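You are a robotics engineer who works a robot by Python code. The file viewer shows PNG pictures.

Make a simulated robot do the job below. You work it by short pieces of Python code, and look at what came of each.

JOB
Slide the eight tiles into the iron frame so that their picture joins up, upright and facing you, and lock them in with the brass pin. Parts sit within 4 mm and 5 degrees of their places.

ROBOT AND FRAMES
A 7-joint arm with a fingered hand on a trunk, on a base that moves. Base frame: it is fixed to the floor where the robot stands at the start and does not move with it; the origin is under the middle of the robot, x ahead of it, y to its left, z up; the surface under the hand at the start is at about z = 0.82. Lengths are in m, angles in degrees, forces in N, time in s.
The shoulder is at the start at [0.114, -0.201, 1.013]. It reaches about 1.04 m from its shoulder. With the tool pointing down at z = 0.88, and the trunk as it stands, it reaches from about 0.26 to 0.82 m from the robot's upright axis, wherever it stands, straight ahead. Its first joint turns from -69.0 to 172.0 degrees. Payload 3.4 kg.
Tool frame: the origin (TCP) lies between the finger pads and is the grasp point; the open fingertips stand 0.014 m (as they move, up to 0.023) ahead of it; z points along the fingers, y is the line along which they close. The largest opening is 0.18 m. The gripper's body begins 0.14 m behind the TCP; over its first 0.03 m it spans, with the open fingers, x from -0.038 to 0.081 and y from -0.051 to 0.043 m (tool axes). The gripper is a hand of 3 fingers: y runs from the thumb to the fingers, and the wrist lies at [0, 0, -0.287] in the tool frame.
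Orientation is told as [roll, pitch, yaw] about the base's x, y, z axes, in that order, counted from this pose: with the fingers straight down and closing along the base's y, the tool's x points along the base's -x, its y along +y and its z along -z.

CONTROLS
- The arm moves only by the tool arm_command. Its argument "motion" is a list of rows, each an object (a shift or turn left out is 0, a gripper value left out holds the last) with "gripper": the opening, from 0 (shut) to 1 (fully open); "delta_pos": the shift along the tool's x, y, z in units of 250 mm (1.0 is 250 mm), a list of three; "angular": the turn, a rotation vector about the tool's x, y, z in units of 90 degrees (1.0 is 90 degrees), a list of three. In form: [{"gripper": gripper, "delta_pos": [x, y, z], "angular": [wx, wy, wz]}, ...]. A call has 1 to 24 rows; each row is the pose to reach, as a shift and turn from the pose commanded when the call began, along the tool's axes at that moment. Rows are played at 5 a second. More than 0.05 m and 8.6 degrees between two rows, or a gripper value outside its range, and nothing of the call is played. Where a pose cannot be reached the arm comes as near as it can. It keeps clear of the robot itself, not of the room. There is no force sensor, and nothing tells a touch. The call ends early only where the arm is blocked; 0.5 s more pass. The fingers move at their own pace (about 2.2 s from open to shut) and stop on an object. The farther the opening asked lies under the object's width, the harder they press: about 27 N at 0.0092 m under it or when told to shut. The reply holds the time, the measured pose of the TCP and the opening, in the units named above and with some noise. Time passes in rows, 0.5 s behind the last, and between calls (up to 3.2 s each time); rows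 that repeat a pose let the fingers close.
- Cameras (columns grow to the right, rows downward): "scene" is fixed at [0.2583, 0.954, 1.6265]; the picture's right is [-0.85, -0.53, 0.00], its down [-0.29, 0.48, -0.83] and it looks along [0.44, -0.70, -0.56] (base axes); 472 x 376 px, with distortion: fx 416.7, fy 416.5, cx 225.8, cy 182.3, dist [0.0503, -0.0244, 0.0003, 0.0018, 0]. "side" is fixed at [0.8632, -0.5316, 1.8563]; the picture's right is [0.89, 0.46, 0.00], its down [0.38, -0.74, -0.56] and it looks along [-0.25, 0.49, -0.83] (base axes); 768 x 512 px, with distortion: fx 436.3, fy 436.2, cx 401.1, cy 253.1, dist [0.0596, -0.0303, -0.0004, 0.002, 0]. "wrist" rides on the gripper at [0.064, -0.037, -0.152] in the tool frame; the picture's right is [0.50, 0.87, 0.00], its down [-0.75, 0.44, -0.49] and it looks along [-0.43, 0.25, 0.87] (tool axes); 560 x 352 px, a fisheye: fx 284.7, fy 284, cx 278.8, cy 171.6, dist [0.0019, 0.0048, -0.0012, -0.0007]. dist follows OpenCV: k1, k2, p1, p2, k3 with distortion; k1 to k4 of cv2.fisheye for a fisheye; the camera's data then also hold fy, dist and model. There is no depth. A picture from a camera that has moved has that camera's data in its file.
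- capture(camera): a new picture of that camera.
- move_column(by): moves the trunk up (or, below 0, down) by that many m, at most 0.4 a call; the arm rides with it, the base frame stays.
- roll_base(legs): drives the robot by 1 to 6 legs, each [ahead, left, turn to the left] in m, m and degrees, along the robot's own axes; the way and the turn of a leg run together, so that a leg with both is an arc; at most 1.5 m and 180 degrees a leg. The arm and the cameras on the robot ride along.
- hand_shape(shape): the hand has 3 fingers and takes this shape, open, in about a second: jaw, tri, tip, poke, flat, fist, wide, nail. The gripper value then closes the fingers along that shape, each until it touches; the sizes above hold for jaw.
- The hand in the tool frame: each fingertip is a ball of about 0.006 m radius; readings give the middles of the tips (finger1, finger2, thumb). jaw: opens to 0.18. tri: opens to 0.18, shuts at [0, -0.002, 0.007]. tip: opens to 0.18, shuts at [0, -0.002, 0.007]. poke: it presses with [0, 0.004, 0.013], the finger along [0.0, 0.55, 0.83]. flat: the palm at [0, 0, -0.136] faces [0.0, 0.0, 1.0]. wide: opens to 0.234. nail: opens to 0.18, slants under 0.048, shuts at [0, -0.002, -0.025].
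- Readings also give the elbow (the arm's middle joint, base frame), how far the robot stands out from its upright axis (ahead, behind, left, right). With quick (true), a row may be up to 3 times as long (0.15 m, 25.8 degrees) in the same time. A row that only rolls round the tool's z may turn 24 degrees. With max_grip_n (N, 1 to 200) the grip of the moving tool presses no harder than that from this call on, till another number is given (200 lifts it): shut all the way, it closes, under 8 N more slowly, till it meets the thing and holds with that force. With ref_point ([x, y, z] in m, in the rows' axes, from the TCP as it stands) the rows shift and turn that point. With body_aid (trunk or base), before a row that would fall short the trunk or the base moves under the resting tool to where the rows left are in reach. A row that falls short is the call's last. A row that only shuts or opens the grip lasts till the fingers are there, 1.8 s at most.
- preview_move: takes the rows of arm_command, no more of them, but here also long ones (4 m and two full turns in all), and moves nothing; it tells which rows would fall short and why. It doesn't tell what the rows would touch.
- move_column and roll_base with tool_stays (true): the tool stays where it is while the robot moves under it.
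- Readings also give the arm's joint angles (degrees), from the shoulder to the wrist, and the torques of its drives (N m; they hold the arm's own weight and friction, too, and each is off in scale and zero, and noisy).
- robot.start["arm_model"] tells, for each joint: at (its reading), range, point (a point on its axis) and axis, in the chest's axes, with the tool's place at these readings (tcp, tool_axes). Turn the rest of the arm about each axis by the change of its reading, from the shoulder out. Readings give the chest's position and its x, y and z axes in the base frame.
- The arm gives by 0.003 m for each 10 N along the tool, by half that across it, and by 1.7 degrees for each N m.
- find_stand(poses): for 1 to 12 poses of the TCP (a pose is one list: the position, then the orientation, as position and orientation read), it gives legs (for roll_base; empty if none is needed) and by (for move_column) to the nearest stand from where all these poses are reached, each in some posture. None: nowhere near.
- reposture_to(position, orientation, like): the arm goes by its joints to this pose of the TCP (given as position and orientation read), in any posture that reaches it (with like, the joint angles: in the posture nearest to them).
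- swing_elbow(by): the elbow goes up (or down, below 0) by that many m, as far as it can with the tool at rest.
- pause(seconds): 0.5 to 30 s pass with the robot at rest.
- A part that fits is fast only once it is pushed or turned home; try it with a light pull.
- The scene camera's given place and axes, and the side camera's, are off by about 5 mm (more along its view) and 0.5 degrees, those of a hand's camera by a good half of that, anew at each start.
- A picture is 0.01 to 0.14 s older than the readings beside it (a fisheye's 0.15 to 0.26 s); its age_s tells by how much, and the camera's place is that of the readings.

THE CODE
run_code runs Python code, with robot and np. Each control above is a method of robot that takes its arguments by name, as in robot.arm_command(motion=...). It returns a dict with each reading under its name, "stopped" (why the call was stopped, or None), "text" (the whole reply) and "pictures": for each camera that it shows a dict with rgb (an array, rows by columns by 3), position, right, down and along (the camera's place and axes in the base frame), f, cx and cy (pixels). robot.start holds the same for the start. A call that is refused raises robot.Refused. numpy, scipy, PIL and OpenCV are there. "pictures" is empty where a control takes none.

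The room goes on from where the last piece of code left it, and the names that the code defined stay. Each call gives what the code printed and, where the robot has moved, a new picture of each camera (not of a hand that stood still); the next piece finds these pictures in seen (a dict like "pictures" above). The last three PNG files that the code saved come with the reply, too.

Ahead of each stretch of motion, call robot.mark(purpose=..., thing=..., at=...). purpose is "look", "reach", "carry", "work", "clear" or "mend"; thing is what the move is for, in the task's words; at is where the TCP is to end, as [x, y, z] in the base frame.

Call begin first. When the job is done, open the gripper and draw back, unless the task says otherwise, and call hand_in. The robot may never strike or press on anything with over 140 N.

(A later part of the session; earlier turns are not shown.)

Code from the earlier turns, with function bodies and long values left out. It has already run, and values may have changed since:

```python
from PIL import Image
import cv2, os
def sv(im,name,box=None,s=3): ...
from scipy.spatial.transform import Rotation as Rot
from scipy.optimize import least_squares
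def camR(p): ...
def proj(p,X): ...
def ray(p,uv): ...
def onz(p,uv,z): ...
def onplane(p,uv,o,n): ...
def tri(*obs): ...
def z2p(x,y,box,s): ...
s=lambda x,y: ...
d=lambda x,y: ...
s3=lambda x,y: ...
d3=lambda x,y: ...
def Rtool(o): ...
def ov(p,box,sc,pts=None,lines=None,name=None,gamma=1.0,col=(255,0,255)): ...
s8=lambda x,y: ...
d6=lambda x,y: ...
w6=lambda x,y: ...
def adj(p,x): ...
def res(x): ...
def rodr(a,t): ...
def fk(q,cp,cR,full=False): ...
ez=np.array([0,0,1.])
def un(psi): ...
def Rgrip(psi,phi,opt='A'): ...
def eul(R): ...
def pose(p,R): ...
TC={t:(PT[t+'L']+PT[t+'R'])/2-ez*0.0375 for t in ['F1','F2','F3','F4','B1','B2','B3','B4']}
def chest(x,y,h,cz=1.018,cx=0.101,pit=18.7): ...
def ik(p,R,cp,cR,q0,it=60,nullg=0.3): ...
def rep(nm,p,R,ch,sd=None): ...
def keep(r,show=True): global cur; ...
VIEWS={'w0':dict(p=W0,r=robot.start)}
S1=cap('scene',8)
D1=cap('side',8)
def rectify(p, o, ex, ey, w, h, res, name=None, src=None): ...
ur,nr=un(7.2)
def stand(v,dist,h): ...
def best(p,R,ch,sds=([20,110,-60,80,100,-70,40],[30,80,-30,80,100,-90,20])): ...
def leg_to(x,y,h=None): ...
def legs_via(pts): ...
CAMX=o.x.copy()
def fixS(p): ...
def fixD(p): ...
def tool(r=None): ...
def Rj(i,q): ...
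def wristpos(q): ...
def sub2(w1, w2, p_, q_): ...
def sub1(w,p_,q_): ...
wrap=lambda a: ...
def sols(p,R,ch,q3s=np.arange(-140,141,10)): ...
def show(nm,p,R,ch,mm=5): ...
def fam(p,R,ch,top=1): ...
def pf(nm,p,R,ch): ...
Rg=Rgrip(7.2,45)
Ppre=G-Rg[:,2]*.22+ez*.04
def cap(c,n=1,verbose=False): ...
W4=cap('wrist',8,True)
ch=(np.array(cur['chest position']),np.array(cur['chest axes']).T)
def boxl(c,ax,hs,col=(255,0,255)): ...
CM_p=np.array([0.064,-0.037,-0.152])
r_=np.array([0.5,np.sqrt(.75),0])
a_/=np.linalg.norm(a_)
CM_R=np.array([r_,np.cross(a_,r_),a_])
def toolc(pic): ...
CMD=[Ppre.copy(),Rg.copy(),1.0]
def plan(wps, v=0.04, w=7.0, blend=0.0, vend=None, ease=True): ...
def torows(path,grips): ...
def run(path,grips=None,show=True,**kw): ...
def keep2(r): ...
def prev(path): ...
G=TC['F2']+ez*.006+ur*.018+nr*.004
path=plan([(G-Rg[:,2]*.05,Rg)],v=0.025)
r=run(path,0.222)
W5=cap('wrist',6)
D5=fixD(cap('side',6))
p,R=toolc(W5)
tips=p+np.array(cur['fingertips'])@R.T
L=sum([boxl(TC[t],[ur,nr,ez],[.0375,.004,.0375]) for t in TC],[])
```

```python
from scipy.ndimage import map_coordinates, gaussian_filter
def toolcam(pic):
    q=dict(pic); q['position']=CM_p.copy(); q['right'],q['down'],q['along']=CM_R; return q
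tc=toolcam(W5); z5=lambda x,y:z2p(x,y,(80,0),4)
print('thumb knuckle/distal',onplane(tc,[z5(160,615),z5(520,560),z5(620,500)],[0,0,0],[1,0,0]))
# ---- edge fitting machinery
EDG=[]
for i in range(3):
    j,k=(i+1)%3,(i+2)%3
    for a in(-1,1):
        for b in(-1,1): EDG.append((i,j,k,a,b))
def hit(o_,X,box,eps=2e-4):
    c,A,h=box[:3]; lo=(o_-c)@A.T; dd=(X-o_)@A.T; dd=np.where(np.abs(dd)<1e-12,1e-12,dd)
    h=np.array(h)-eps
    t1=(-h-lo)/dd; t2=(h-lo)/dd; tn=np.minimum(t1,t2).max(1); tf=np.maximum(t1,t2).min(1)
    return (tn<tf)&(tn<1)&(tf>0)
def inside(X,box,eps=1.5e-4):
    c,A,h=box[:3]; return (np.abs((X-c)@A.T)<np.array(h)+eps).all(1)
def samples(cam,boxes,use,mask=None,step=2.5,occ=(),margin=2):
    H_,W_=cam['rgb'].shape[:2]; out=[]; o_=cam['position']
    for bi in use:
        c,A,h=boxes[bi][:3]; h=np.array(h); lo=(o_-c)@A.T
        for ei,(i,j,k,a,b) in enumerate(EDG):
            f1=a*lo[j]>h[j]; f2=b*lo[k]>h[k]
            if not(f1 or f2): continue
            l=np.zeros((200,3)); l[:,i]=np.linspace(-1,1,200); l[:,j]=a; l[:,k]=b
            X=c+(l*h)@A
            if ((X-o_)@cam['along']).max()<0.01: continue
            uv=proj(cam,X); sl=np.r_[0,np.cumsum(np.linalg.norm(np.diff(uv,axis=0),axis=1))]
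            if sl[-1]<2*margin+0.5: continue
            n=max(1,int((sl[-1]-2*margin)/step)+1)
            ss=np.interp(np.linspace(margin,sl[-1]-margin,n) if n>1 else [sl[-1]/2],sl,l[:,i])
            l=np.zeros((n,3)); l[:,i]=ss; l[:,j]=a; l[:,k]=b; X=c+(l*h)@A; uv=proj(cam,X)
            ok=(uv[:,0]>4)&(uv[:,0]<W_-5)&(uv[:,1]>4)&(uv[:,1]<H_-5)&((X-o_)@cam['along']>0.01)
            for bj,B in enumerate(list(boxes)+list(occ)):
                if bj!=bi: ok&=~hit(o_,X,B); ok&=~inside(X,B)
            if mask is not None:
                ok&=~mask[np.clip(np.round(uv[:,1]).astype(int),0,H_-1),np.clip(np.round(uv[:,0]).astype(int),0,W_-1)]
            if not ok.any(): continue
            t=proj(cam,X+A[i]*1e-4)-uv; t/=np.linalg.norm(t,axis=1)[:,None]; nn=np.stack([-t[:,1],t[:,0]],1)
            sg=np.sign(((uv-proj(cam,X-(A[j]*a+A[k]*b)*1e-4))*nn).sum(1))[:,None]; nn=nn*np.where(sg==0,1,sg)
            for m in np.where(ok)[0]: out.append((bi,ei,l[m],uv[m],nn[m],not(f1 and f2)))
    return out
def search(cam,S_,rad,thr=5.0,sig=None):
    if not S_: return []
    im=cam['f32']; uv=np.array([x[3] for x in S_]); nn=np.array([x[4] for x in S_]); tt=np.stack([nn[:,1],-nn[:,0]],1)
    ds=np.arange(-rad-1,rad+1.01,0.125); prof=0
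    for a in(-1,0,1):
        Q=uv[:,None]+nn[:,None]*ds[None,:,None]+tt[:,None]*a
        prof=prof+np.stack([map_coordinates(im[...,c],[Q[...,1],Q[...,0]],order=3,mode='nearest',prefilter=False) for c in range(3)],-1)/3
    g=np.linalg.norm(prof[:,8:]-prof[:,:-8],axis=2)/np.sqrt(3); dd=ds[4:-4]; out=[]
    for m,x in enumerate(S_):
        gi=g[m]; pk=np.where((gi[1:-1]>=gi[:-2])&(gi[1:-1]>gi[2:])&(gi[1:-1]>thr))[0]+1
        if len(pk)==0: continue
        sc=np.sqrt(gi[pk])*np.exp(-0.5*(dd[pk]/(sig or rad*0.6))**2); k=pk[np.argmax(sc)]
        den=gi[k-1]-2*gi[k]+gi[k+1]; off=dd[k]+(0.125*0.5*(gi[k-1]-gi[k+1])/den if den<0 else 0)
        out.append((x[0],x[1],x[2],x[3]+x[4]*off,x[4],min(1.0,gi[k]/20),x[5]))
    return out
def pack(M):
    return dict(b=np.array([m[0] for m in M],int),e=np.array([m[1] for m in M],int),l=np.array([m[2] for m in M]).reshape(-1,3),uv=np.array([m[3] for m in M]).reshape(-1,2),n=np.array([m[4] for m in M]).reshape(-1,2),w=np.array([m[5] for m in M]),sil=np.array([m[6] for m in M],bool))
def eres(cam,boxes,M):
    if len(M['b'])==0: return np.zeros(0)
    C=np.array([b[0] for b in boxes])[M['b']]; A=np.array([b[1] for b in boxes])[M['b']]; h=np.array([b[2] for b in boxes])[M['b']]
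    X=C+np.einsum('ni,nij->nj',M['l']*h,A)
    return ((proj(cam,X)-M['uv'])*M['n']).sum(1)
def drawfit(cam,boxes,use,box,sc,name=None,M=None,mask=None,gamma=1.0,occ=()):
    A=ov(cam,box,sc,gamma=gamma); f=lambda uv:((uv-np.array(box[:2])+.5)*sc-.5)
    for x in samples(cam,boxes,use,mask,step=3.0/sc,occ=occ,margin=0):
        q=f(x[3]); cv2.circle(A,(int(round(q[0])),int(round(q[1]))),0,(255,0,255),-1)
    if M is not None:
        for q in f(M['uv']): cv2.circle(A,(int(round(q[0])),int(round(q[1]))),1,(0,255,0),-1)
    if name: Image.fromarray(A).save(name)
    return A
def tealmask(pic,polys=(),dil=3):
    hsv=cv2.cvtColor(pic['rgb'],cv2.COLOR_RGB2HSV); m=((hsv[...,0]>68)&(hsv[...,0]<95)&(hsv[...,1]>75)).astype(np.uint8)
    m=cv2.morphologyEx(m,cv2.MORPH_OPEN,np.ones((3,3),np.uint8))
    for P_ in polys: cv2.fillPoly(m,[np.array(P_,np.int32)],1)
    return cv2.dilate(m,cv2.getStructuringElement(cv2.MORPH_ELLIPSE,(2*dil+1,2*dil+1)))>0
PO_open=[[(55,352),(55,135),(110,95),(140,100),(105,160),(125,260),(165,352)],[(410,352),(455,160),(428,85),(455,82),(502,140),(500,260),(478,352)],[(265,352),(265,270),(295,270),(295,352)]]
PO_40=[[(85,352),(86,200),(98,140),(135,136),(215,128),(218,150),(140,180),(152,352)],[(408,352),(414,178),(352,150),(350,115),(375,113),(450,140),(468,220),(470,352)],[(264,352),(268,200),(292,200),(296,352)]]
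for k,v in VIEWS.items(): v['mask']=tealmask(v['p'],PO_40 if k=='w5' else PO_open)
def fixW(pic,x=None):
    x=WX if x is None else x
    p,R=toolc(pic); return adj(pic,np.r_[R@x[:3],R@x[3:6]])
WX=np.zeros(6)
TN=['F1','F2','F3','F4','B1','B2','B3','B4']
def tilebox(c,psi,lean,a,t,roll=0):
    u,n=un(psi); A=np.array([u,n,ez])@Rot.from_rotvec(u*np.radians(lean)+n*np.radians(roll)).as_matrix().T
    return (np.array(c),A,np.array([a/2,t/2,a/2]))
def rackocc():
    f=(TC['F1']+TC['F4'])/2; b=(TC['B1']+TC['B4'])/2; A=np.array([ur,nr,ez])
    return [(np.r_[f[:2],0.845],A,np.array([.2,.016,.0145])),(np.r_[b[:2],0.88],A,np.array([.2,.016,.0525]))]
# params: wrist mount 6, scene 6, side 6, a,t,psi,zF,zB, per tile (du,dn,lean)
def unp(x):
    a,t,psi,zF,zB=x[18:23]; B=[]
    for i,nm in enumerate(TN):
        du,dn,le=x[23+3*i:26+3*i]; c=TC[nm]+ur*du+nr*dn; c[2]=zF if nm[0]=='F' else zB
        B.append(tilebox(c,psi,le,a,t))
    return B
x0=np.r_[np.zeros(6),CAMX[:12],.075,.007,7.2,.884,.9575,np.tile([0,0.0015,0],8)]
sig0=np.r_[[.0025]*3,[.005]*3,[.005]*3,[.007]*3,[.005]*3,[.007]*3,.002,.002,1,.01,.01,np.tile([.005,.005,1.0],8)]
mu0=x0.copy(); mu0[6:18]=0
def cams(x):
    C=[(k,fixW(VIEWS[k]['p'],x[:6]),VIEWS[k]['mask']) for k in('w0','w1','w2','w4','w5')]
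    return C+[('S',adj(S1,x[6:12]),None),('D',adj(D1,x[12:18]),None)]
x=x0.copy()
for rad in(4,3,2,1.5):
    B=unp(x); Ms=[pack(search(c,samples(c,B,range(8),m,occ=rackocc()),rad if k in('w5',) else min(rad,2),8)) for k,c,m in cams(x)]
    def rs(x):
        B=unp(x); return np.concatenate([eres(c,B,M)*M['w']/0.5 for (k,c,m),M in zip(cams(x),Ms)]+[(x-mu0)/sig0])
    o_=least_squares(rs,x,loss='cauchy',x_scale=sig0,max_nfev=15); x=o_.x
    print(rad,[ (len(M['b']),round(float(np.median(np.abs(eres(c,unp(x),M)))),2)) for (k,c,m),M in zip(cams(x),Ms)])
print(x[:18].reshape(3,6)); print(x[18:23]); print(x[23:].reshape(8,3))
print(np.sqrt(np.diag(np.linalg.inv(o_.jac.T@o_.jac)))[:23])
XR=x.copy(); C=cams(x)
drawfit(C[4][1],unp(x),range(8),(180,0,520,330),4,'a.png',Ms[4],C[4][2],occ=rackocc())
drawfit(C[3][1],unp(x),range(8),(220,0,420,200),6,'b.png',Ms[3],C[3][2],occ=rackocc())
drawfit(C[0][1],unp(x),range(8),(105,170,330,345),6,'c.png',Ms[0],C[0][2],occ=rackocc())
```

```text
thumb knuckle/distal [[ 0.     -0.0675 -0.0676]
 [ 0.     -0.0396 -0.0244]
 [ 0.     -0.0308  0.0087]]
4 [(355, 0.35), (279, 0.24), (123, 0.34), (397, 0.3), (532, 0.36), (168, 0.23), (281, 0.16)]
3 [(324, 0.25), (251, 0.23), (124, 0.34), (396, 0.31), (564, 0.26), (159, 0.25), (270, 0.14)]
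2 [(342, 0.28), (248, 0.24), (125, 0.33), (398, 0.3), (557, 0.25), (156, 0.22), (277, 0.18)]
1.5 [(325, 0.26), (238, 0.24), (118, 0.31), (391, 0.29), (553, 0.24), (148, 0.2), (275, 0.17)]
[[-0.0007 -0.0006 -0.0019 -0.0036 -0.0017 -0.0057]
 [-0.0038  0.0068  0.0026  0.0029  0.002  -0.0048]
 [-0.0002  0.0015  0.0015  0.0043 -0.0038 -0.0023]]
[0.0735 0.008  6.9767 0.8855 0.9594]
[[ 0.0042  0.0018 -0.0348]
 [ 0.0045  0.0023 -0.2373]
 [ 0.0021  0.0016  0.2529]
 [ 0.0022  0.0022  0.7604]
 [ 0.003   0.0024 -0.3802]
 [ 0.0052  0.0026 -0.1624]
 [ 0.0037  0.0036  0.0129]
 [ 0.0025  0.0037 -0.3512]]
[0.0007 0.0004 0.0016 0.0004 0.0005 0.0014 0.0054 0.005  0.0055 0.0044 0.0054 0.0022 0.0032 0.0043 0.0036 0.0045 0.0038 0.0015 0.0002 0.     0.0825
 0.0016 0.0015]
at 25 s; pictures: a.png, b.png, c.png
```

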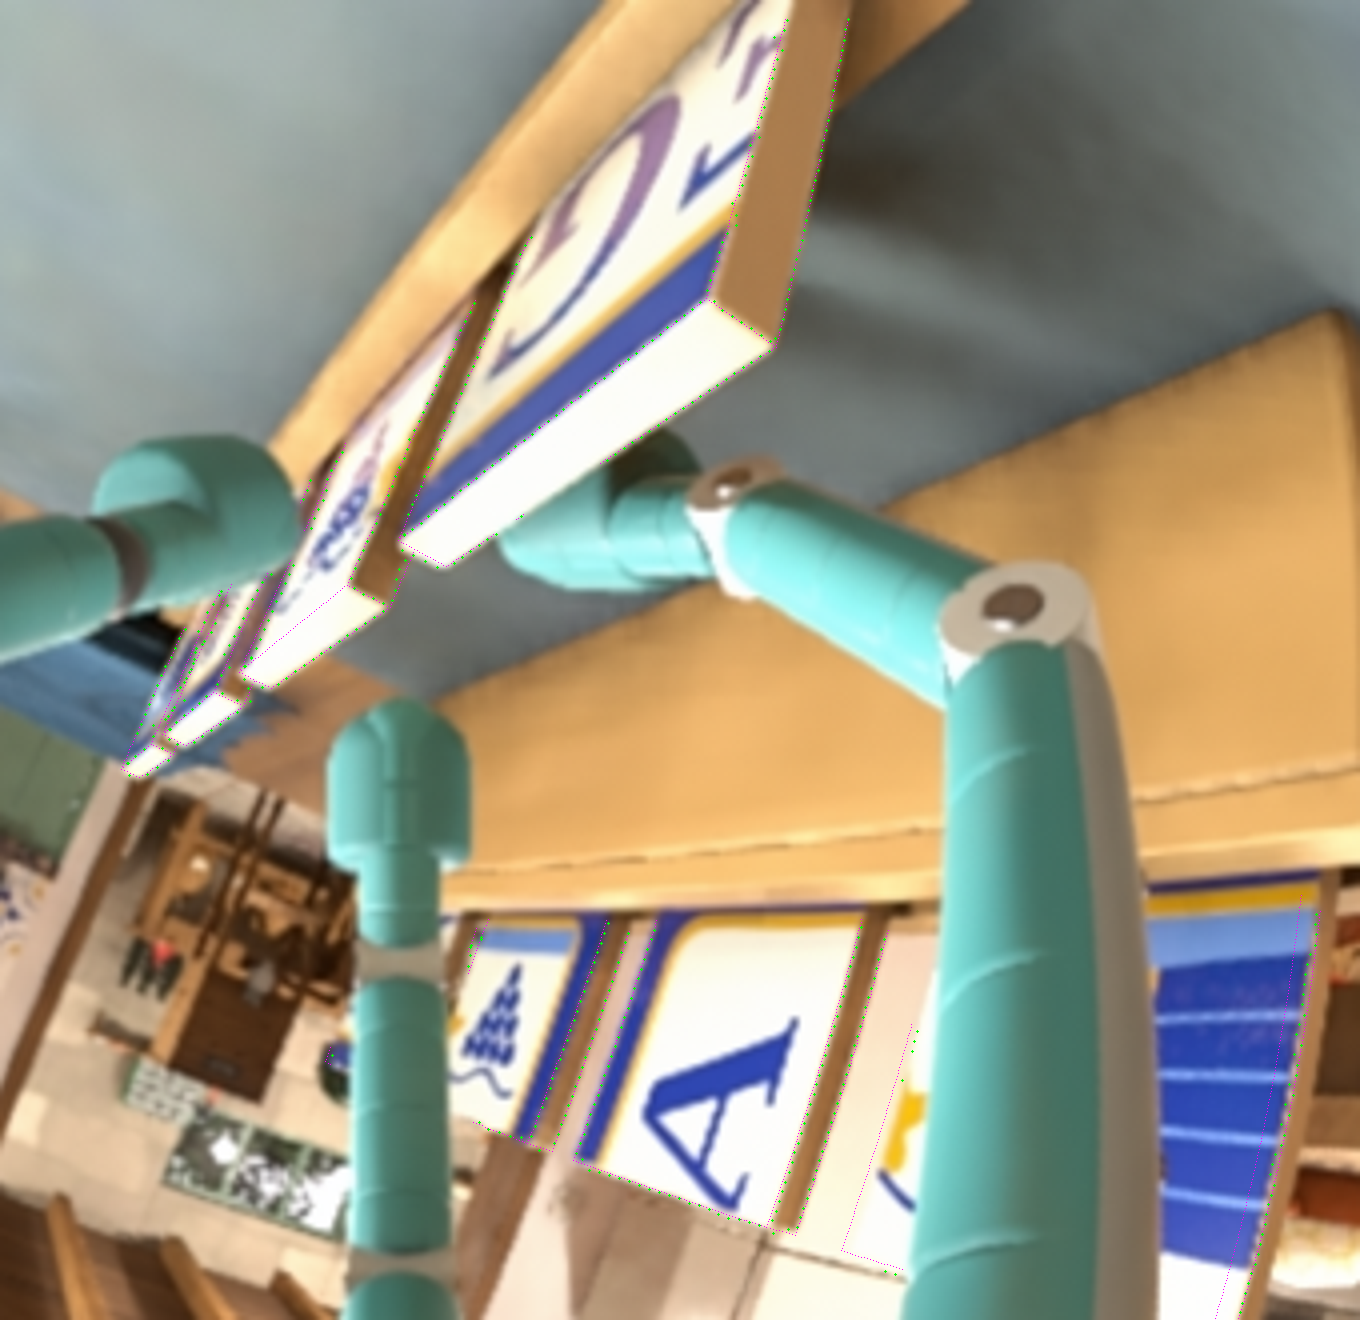

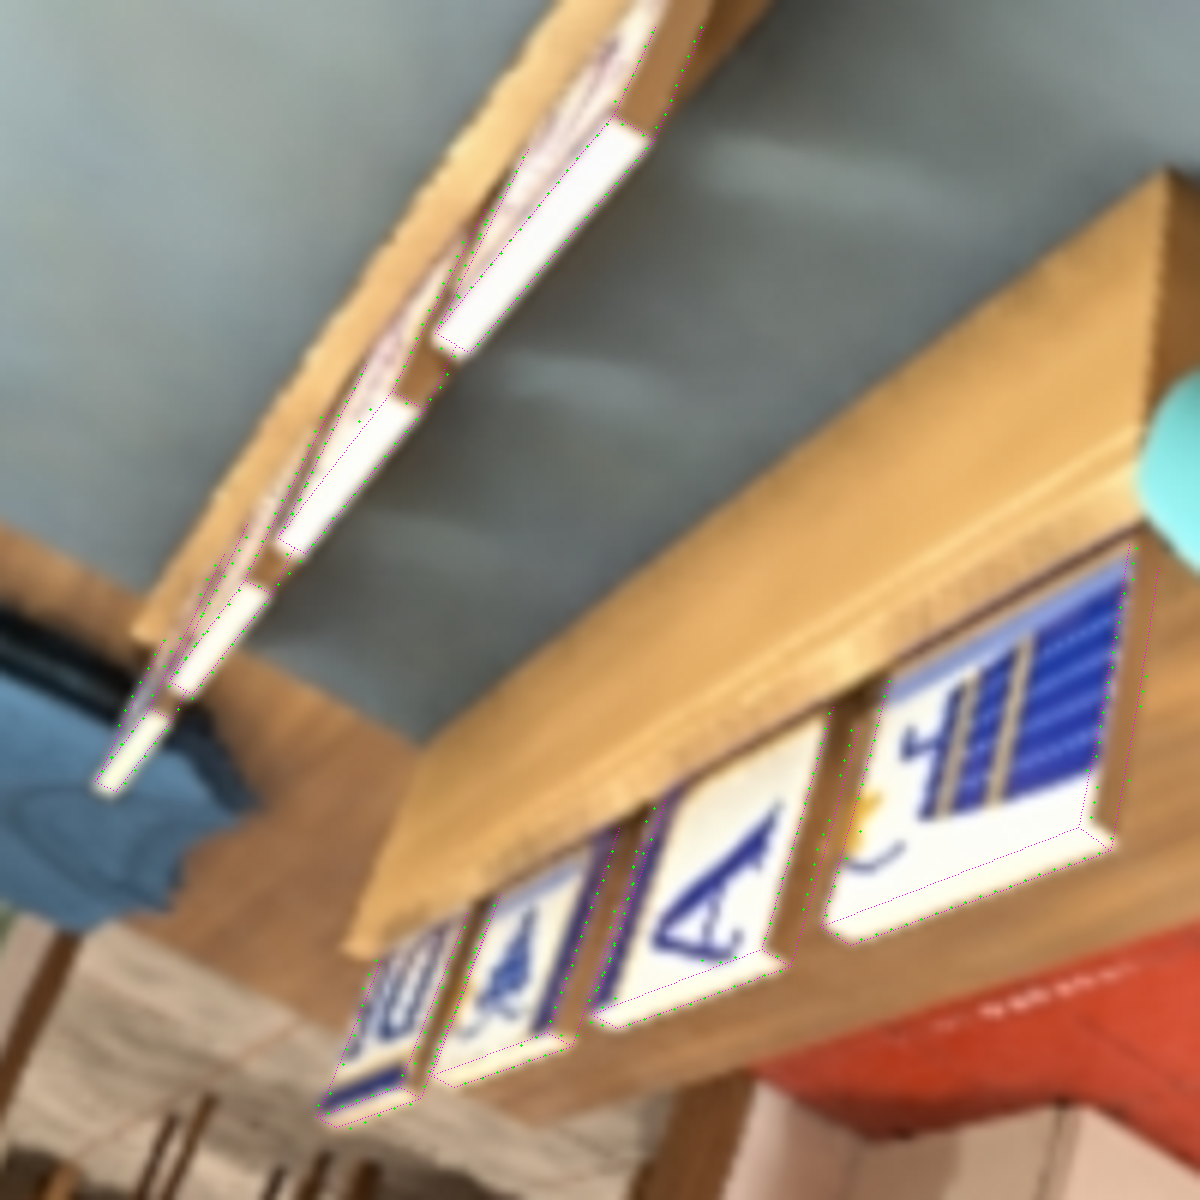

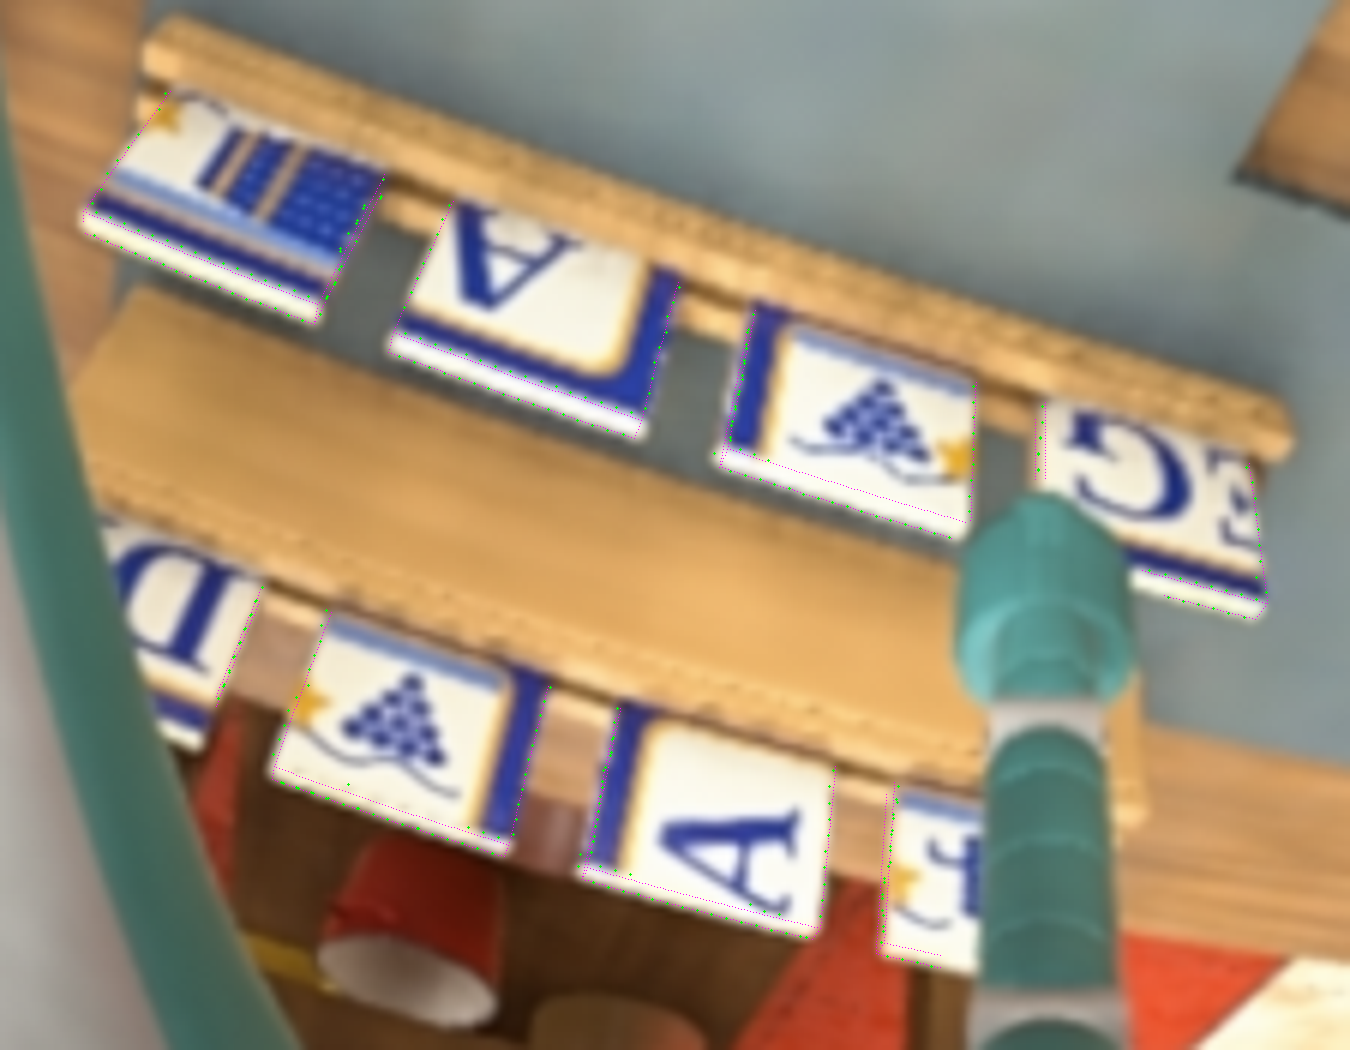

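```python
def search(cam,S_,rad,thr=5.0,sig=None,pol=None):
    if not S_: return []
    im=cam['f32']; uv=np.array([x[3] for x in S_]); nn=np.array([x[4] for x in S_]); tt=np.stack([nn[:,1],-nn[:,0]],1)
    ds=np.arange(-rad-1,rad+1.01,0.125); prof=0
    for a in(-1,0,1):
        Q=uv[:,None]+nn[:,None]*ds[None,:,None]+tt[:,None]*a
        prof=prof+np.stack([map_coordinates(im[...,c],[Q[...,1],Q[...,0]],order=3,mode='nearest',prefilter=False) for c in range(3)],-1)/3
    df=prof[:,8:]-prof[:,:-8]; g=np.linalg.norm(df,axis=2)/np.sqrt(3); lum=df.mean(2); dd=ds[4:-4]; out=[]
    for m,x in enumerate(S_):
        gi=g[m]; pk=np.where((gi[1:-1]>=gi[:-2])&(gi[1:-1]>gi[2:])&(gi[1:-1]>thr))[0]+1
        if pol is not None and pol(x): pk=pk[lum[m][pk]*pol(x)>0]
        if len(pk)==0: continue
        sc=np.sqrt(gi[pk])*np.exp(-0.5*(dd[pk]/(sig or rad*0.6))**2); k=pk[np.argmax(sc)]
        den=gi[k-1]-2*gi[k]+gi[k+1]; off=dd[k]+(0.125*0.5*(gi[k-1]-gi[k+1])/den if den<0 else 0)
        l1=prof[m,max(k-8,0)].mean(); l2=prof[m,min(k+16,len(ds)-1)].mean()
        out.append((x[0],x[1],x[2],x[3]+x[4]*off,x[4],min(1.0,gi[k]/20),x[5],(l1-l2)/(l1+l2+1e-6)))
    return out
_pack=pack
def pack(M,_p=_pack):
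    d_=_p(M); d_['c']=np.array([m[7] for m in M]); return d_
def unp(x):
    a,t,psi,zF,zB,ox,oy,pit,du_b,dn_b=x[18:28]; B=[]; u,n=un(psi)
    for i,nm in enumerate(TN):
        du,dn,le=x[29+3*i:32+3*i]; c=np.array([ox,oy,0])-u*pit*(i%4)+u*du+n*dn+(u*du_b+n*dn_b if i>3 else 0); c[2]=zF if i<4 else zB
        B.append(tilebox(c,psi,le,a,t))
    return B
c1=TC['F1']+ur*.0042+nr*.0018
x=np.r_[XR[:18],.0745,.008,7.1,.885,.959,c1[0],c1[1],.0965,0,.121,0,np.zeros(24)]
sig0=np.r_[[.0025]*3,[.005]*3,[.005]*3,[.007]*3,[.005]*3,[.007]*3,.002,.002,1,.01,.01,.01,.01,.003,.003,.005,1,np.tile([.0005,.0003,0.7],8)]
mu0=x.copy(); mu0[:18]=0
for rad in(4,3,2,1.5,1.5):
    B=unp(x); Ms=[pack(search(c,samples(c,B,range(8),m,occ=rackocc()),rad if k in('w5',) else min(rad,2),8)) for k,c,m in cams(x)]
    def rs(x):
        B=unp(x); return np.concatenate([(eres(c,B,M)+x[28]*M['c'])*M['w']/0.4 for (k,c,m),M in zip(cams(x),Ms)]+[(x-mu0)/sig0])
    o_=least_squares(rs,x,loss='cauchy',x_scale=sig0,max_nfev=15); x=o_.x
    print(rad,[ (len(M['b']),round(float(np.median(np.abs(eres(c,unp(x),M)+x[28]*M['c']))),2)) for (k,c,m),M in zip(cams(x),Ms)])
print(x[:18].reshape(3,6)); print(x[18:29]); print(x[29:].reshape(8,3))
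XR=x.copy(); C=cams(x)
drawfit(C[4][1],unp(x),range(8),(180,0,520,330),4,'a.png',Ms[4],C[4][2],occ=rackocc())
for nm,b in zip(TN,unp(x)): print(nm,b[0],(b[0]-TC[nm])@np.array([ur,nr,ez]).T)
```

```text
4 [(343, 0.23), (266, 0.14), (119, 0.26), (398, 0.27), (631, 0.14), (157, 0.26), (280, 0.14)]
3 [(348, 0.23), (269, 0.14), (131, 0.27), (424, 0.26), (664, 0.15), (180, 0.29), (278, 0.13)]
2 [(399, 0.27), (344, 0.19), (172, 0.29), (487, 0.31), (733, 0.21), (207, 0.32), (363, 0.13)]
1.5 [(372, 0.23), (329, 0.18), (165, 0.28), (482, 0.29), (724, 0.22), (196, 0.31), (358, 0.13)]
1.5 [(373, 0.23), (329, 0.18), (164, 0.27), (482, 0.3), (723, 0.23), (195, 0.31), (361, 0.13)]
[[-0.006   0.0015 -0.0157 -0.006   0.0007 -0.0192]
 [-0.0016  0.0117  0.0194  0.0015  0.0148  0.0036]
 [-0.0095  0.01    0.0381 -0.0006 -0.0243  0.0096]]
[ 0.0733  0.0077  7.6193  0.8987  0.9714  0.646  -0.091   0.0973  0.0005  0.1205  0.784 ]
[[-0.0001 -0.0002  0.1948]
 [ 0.0003  0.     -0.0616]
 [-0.0006  0.     -0.2867]
 [ 0.0001  0.0001 -0.4308]
 [-0.0001 -0.0006  0.2969]
 [ 0.0002 -0.0003  0.0736]
 [ 0.0001  0.0001  0.0607]
 [-0.0002  0.0002 -0.4687]]
F1 [ 0.6458 -0.0911  0.8987] [0.0109 0.0043 0.0154]
F2 [ 0.6589 -0.1871  0.8987] [0.0112 0.0056 0.0145]
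F3 [ 0.6719 -0.2844  0.8987] [0.0095 0.0065 0.0146]
F4 [ 0.6847 -0.3802  0.8987] [0.0092 0.0085 0.0142]
B1 [ 0.7648 -0.0748  0.9714] [0.0142 0.0046 0.0141]
B2 [ 0.7779 -0.1709  0.9714] [0.0136 0.0063 0.0142]
B3 [ 0.7913 -0.2673  0.9714] [0.0126 0.0086 0.0134]
B4 [ 0.8043 -0.364   0.9714] [0.0111 0.0101 0.0139]
at 25 s; pictures: a.png
```

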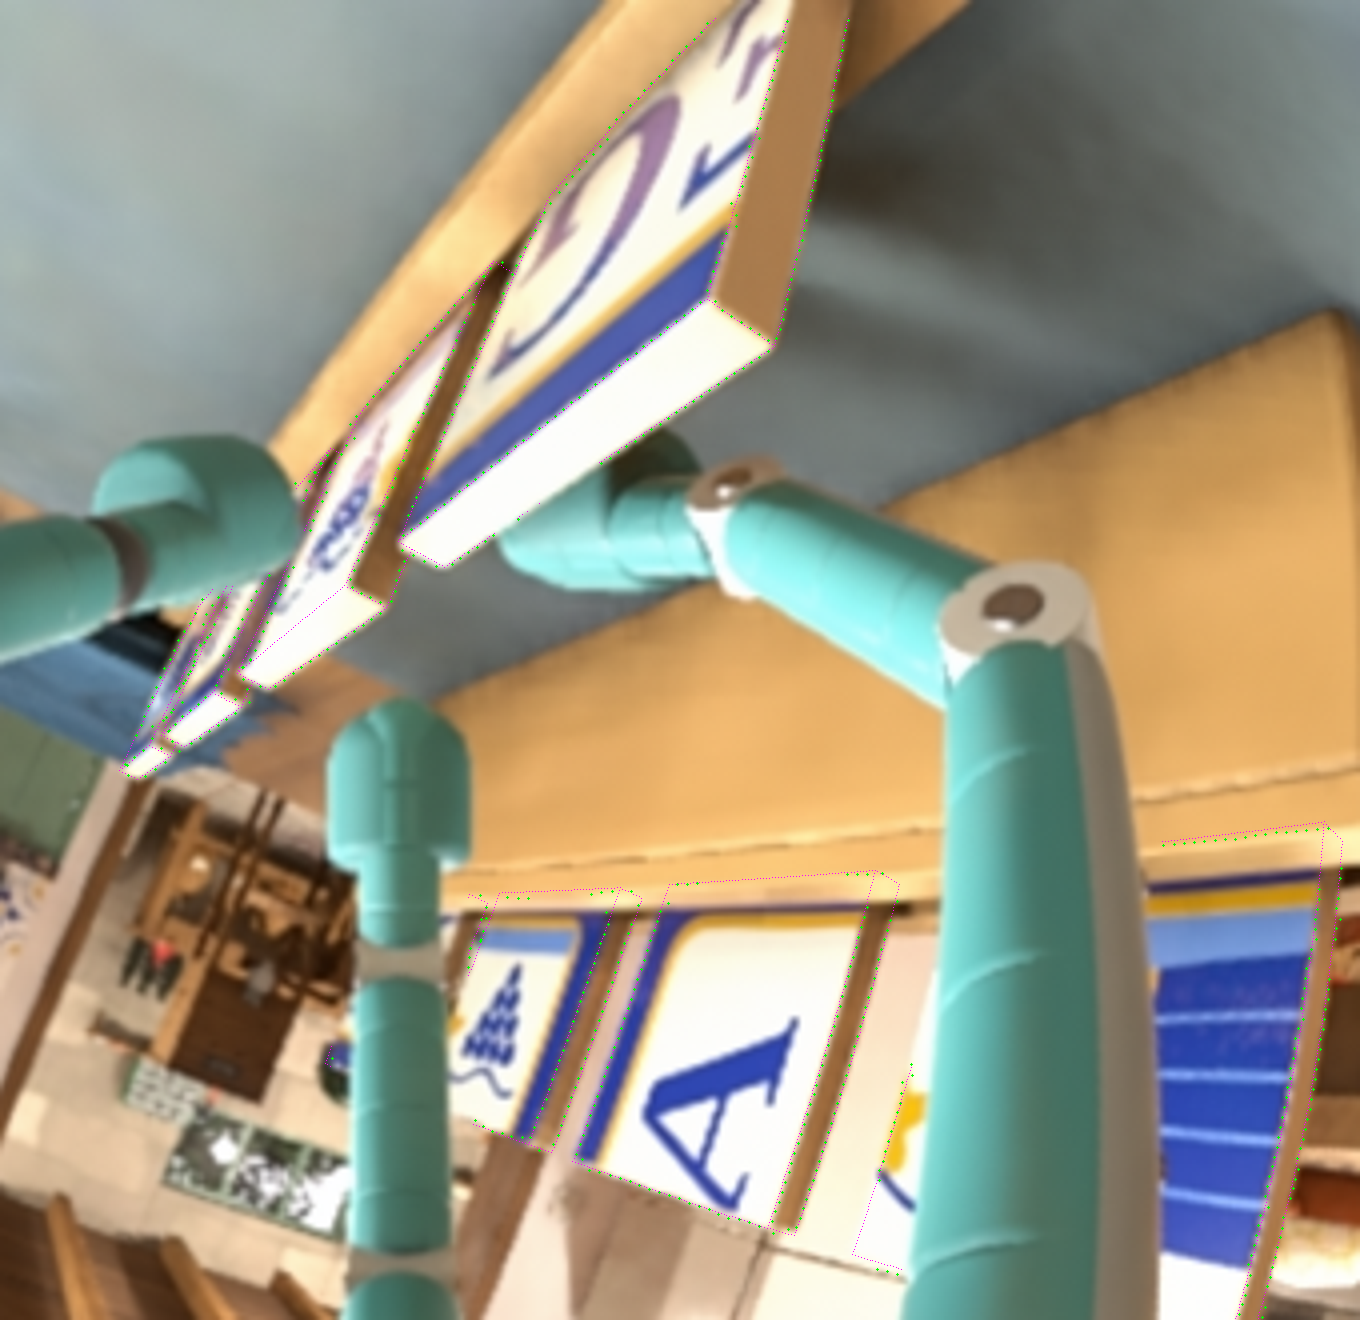

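```python
def cau(r,s=1.0): return np.sign(r)*s*np.sqrt(np.log1p((r/s)**2))
WV=('w0','w1','w2','w4','w5')
def cams(x):
    C=[(k,adj(fixW(VIEWS[k]['p'],x[:6]),x[53+6*i:59+6*i]),VIEWS[k]['mask']) for i,k in enumerate(WV)]
    return C+[('S',adj(S1,x[6:12]),None),('D',adj(D1,x[12:18]),None)]
x=np.r_[np.zeros(6),CAMX[:12],.0745,.008,7.1,.885,.959,c1[0],c1[1],.0965,0,.121,0.3,np.zeros(24),np.zeros(30)]
sig0=np.r_[[.0018]*3,[.003]*3,[.004]*3,[.006]*3,[.004]*3,[.006]*3,.002,.002,1,.01,.01,.01,.01,.003,.003,.005,1,np.tile([.0005,.0003,0.7],8),np.tile([.0005]*3+[.001]*3,5)]
mu0=x.copy(); mu0[:18]=0
for rad in(4,3,2,1.5,1.5):
    B=unp(x); Ms=[pack(search(c,samples(c,B,range(8),m,occ=rackocc()),rad if k in('w5',) else min(rad,2),8)) for k,c,m in cams(x)]
    def rs(x):
        B=unp(x); return np.concatenate([0.6*cau((eres(c,B,M)+x[28]*M['c'])*M['w']/0.35) for (k,c,m),M in zip(cams(x),Ms)]+[(x-mu0)/sig0])
    o_=least_squares(rs,x,x_scale=sig0,max_nfev=12); x=o_.x
    print(rad,[ (len(M['b']),round(float(np.median(np.abs(eres(c,unp(x),M)+x[28]*M['c']))),2)) for (k,c,m),M in zip(cams(x),Ms)])
print(x[:18].reshape(3,6)); print(x[18:29]); print(x[29:53].reshape(8,3)); print(x[53:].reshape(-1,6)*1000)
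XR=x.copy(); C=cams(x)
drawfit(C[4][1],unp(x),range(8),(180,0,520,330),4,'a.png',Ms[4],C[4][2],occ=rackocc())
for nm,b in zip(TN,unp(x)): print(nm,b[0],(b[0]-TC[nm])@np.array([ur,nr,ez]).T)
```

```text
4 [(288, 0.44), (255, 0.42), (107, 0.28), (367, 0.41), (637, 0.29), (154, 0.51), (265, 0.26)]
3 [(311, 0.15), (266, 0.21), (94, 0.21), (353, 0.23), (542, 0.16), (156, 0.43), (265, 0.28)]
2 [(326, 0.15), (266, 0.18), (99, 0.23), (343, 0.24), (521, 0.15), (153, 0.4), (263, 0.29)]
1.5 [(326, 0.16), (240, 0.14), (94, 0.21), (334, 0.22), (515, 0.14), (149, 0.39), (261, 0.28)]
1.5 [(326, 0.16), (235, 0.13), (93, 0.21), (333, 0.23), (513, 0.14), (149, 0.38), (261, 0.29)]
[[-0.0004 -0.0005  0.0035 -0.0014 -0.0012 -0.0001]
 [ 0.0001 -0.0007 -0.0018  0.005  -0.0006 -0.0095]
 [ 0.0165 -0.0052  0.0199  0.      0.0115 -0.0089]]
[ 0.0743  0.0077  6.7677  0.8818  0.956   0.6437 -0.1017  0.0972  0.0006  0.126   0.6864]
[[-0.0003  0.0001 -0.3393]
 [ 0.      0.0002 -0.3279]
 [ 0.     -0.0001  0.0051]
 [ 0.0003 -0.0002  0.0672]
 [-0.0002 -0.0003 -0.0355]
 [ 0.0006 -0.0002 -0.291 ]
 [ 0.0003  0.0003 -0.62  ]
 [-0.0007  0.0002 -0.2286]]
[[ 0.1464  0.1955  0.6287  0.2162 -1.3693  0.4349]
 [ 0.1582  0.1179 -0.2694  0.0099  0.1077  0.2624]
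 [-0.1372  0.0262 -0.1903 -0.0565  0.5049  0.4495]
 [ 0.134  -0.1267 -0.7827  0.6346  0.1019 -0.6302]
 [-0.5586 -0.1127  0.3464  0.1224 -0.5768 -0.406 ]]
F1 [ 0.6439 -0.102   0.8818] [ 0.0003  0.001  -0.0015]
F2 [ 0.6554 -0.1981  0.8818] [ 0.0007  0.0008 -0.0024]
F3 [ 0.6664 -0.2947  0.8818] [ 0.0001 -0.0002 -0.0023]
F4 [ 0.6778 -0.391   0.8818] [-0.0006  0.0003 -0.0027]
B1 [ 0.7684 -0.0864  0.956 ] [ 0.0022  0.0068 -0.0014]
B2 [ 0.7799 -0.1821  0.956 ] [ 0.0022  0.0068 -0.0013]
B3 [ 0.7919 -0.2789  0.956 ] [ 0.001   0.0077 -0.0021]
B4 [ 0.8033 -0.3764  0.956 ] [-0.001   0.0075 -0.0016]
at 25 s; pictures: a.png
```

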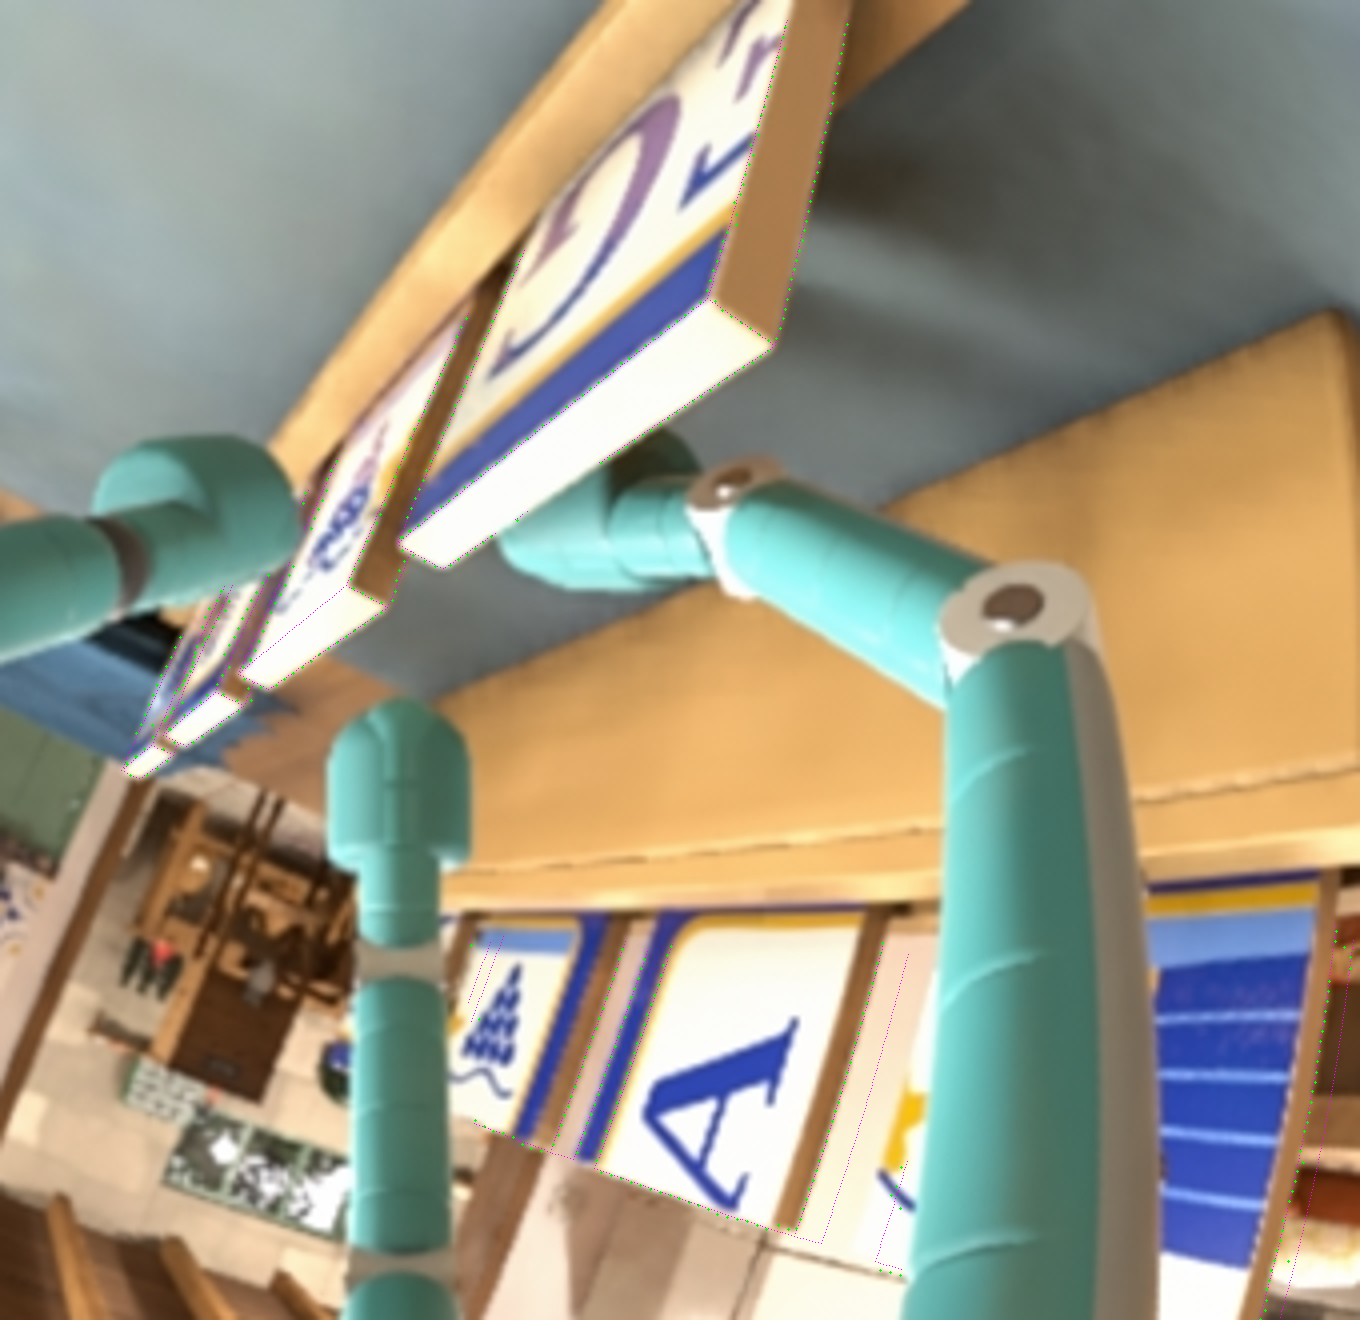

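```python
x=np.r_[-0.0007,-0.0006,-0.0019,-0.0036,-0.0017,-0.0057,-0.0038,0.0068,0.0026,0.0029,0.002,-0.0048,-0.0002,0.0015,0.0015,0.0043,-0.0038,-0.0023,.074,.008,7.1,.8855,.9594,c1[0],c1[1],.0967,0.001,.1205,0.5,np.zeros(24),np.zeros(30)]
for rad in(2,2,1.5,1.5,1.2):
    B=unp(x); Ms=[pack(search(c,samples(c,B,range(8),m,occ=rackocc()),rad*(1.5 if k=='w5' else 1),8)) for k,c,m in cams(x)]
    def rs(x):
        B=unp(x); return np.concatenate([0.6*cau((eres(c,B,M)+x[28]*M['c'])*M['w']/0.35) for (k,c,m),M in zip(cams(x),Ms)]+[(x-mu0)/sig0])
    o_=least_squares(rs,x,x_scale=sig0,max_nfev=12); x=o_.x
    print(rad,[ (len(M['b']),round(float(np.median(np.abs(eres(c,unp(x),M)+x[28]*M['c']))),2)) for (k,c,m),M in zip(cams(x),Ms)])
print(x[:18].reshape(3,6)); print(x[18:29]); print(x[29:53].reshape(8,3)); print(x[53:].reshape(-1,6)*1000)
print(np.sqrt(np.diag(np.linalg.inv(o_.jac.T@o_.jac)))[:29])
XR=x.copy(); C=cams(x)
drawfit(C[4][1],unp(x),range(8),(180,0,520,330),4,'a.png',Ms[4],C[4][2],occ=rackocc())
for nm,b in zip(TN,unp(x)): print(nm,b[0],(b[0]-TC[nm])@np.array([ur,nr,ez]).T)
```

```text
2 [(344, 0.14), (262, 0.12), (117, 0.19), (408, 0.19), (631, 0.13), (158, 0.25), (279, 0.13)]
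2 [(323, 0.11), (252, 0.11), (125, 0.2), (393, 0.17), (616, 0.14), (163, 0.26), (272, 0.12)]
1.5 [(314, 0.11), (238, 0.1), (119, 0.2), (389, 0.17), (613, 0.14), (156, 0.23), (272, 0.12)]
1.5 [(314, 0.11), (238, 0.1), (117, 0.19), (389, 0.17), (613, 0.14), (156, 0.23), (272, 0.12)]
1.2 [(311, 0.11), (237, 0.11), (116, 0.2), (386, 0.17), (608, 0.14), (151, 0.2), (271, 0.12)]
[[-0.0007  0.0002  0.0003 -0.0013 -0.0013 -0.0038]
 [-0.0004  0.0019  0.0005  0.0041  0.0012 -0.0072]
 [-0.0005  0.0019 -0.0003  0.0027 -0.0029 -0.0037]]
[ 0.0737  0.0076  6.9303  0.8842  0.9573  0.6441 -0.0997  0.097   0.0001  0.1197  0.8333]
[[-0.0001  0.0001 -0.1418]
 [ 0.0003  0.0002 -0.2767]
 [-0.0003 -0.0001 -0.0059]
 [ 0.0001 -0.0002  0.1596]
 [-0.0002 -0.0001  0.3695]
 [ 0.0001 -0.0001  0.0865]
 [ 0.0002  0.0001  0.1634]
 [-0.0002  0.0001 -0.1704]]
[[ 0.243   0.0991  0.4328  0.1873 -0.967   0.1066]
 [ 0.0563  0.1169 -0.      0.3416 -0.108   0.0857]
 [-0.0712 -0.003   0.0735 -0.1973  0.083   0.2929]
 [ 0.1005  0.2621 -0.3496  0.5833 -0.1044 -0.3331]
 [-0.3143 -0.5326 -0.1536  0.1356  0.3454  0.0915]]
[0.0008 0.0007 0.0014 0.0009 0.0009 0.0017 0.0032 0.0031 0.0034 0.0026 0.0039 0.002  0.0026 0.0032 0.0029 0.0033 0.003  0.0017 0.0002 0.0001 0.0956
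 0.0015 0.0014 0.0006 0.0009 0.0002 0.0004 0.0003 0.0628]
F1 [ 0.6442 -0.0997  0.8842] [0.0025 0.0017 0.0009]
F2 [ 0.656  -0.1957  0.8842] [ 0.003   0.0017 -0.    ]
F3 [ 0.6675 -0.2926  0.8842] [0.002  0.0011 0.0001]
F4 [ 0.6791 -0.3886  0.8842] [ 0.0016  0.0019 -0.0003]
B1 [ 0.7629 -0.0854  0.9573] [ 0.0039  0.0014 -0.    ]
B2 [ 0.7746 -0.1814  0.9573] [0.0036 0.0017 0.0001]
B3 [ 0.7865 -0.2776  0.9573] [ 0.003   0.0025 -0.0007]
B4 [ 0.7983 -0.3743  0.9573] [ 0.0017  0.0028 -0.0002]
at 25 s; pictures: a.png
```

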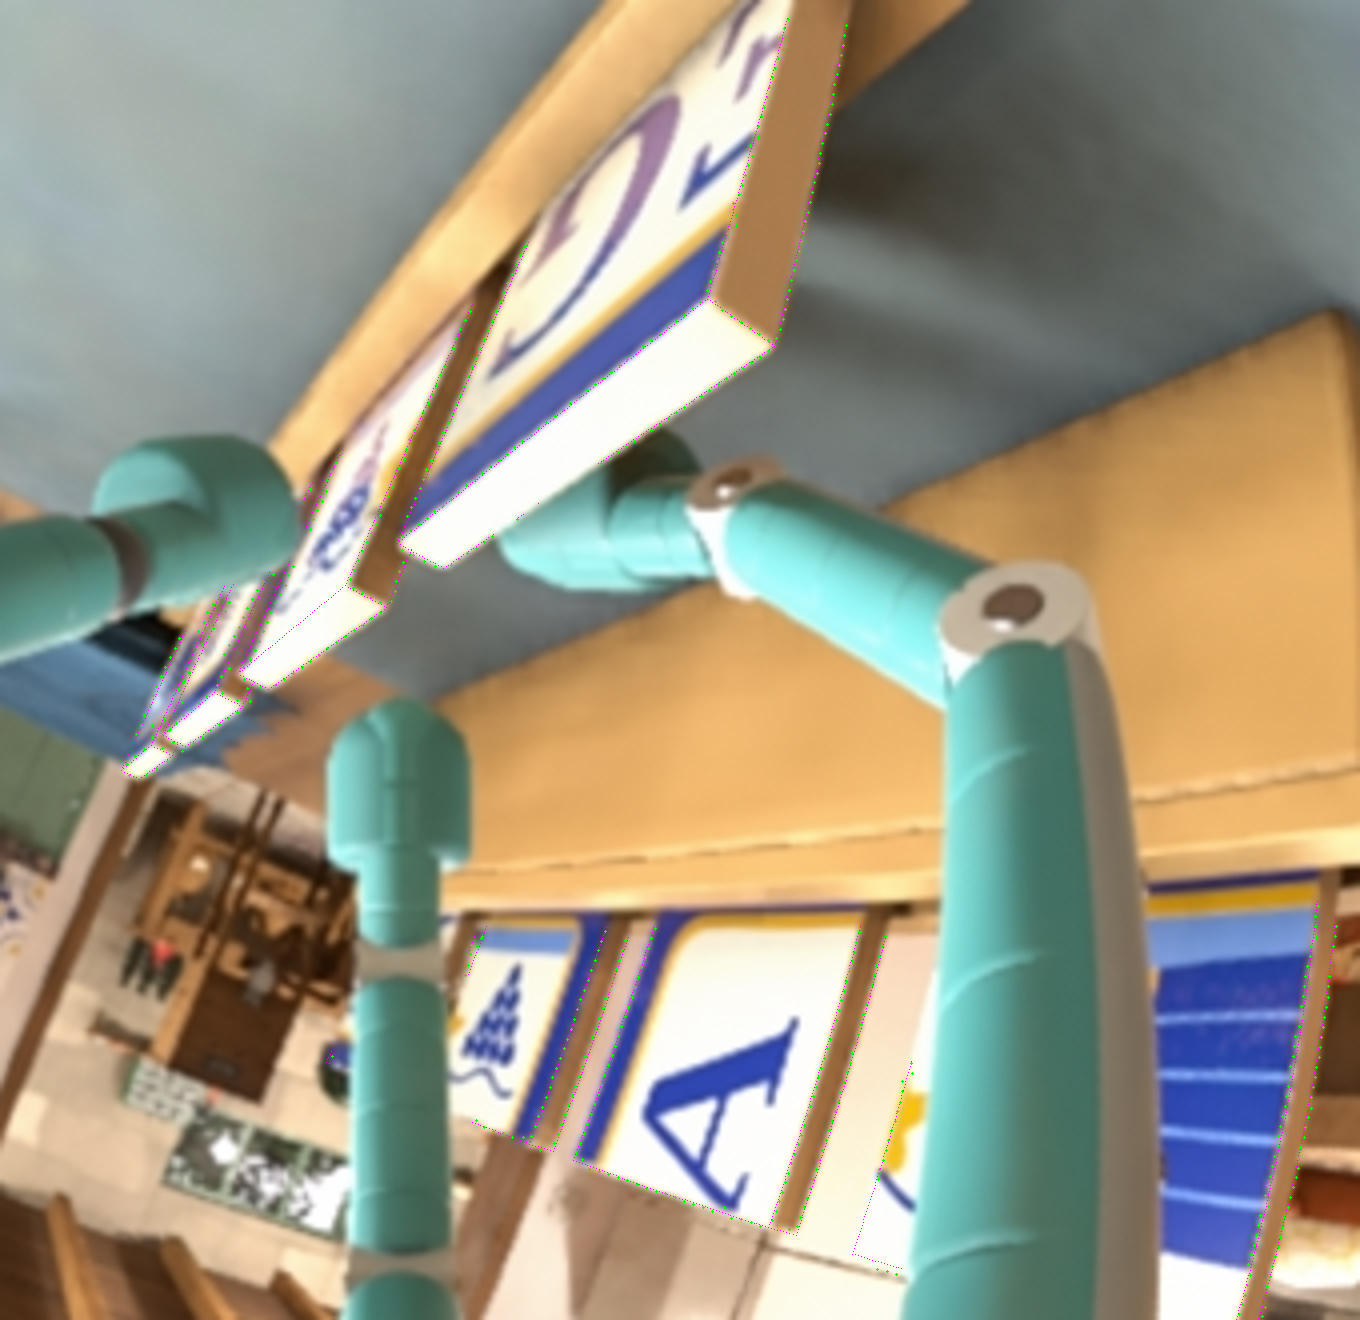

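```python
WX=XR[:6].copy(); CAMX=XR[6:18].copy(); BIAS=XR[28]
TA,TT,PSI=0.0738,0.0077,6.95
ur,nr=un(PSI)
TC={nm:b[0].copy() for nm,b in zip(TN,unp(XR))}
Rg=Rgrip(PSI,45)
G=TC['F2']+ez*.004+ur*.018+nr*.004
robot.mark(purpose='reach',thing='tile with the right-hand grapes',at=[float(v) for v in G])
path=plan([(G,Rg)],v=0.018)
r=run(path,0.19)
W6=cap('wrist',4); VIEWS['w6']=dict(p=W6,r=cur)
r=run([(G,Rg)],0.0); print(r['fingertips'])
W7=cap('wrist',6); VIEWS['w7']=dict(p=W7,r=cur)
B=unp(XR)
drawfit(fixW(W6),B,range(4),(160,0,460,260),4,'a.png',occ=rackocc())
drawfit(fixW(W7),B,range(4),(160,0,460,260),4,'b.png',occ=rackocc())
print(toolc(W6)[0]-G,toolc(W7)[0]-G,eul(toolc(W6)[1]),eul(toolc(W7)[1]))
```

```text
t 26.4 pos [0.6582, -0.1776, 0.8894] ori [0.1, -45.1, -82.8] gap 0.035 err mm [ 0.4 -0.2  1.2] q [54.7, 131.6, -118.4, 121.1, 61.6, -72.3, 75.7]
t 28.1 pos [0.6585, -0.1794, 0.8879] ori [0.0, -44.9, -83.1] gap 0.0098 err mm [ 0.7 -2.  -0.3] q [54.8, 131.5, -118.4, 120.9, 62.0, -72.3, 75.7]
[[0.0057, 0.0035, 0.0051], [-0.0048, 0.0026, 0.0055], [-0.0002, -0.0128, 0.0053]]
[-0.0006 -0.0002  0.0017] [-0.0009 -0.0019  0.0007] [ -0.061  -45.025  -82.7799] [ -0.0292 -45.0241 -83.0456]
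at 28 s; pictures: scene, wrist, side, a.png, b.png
```

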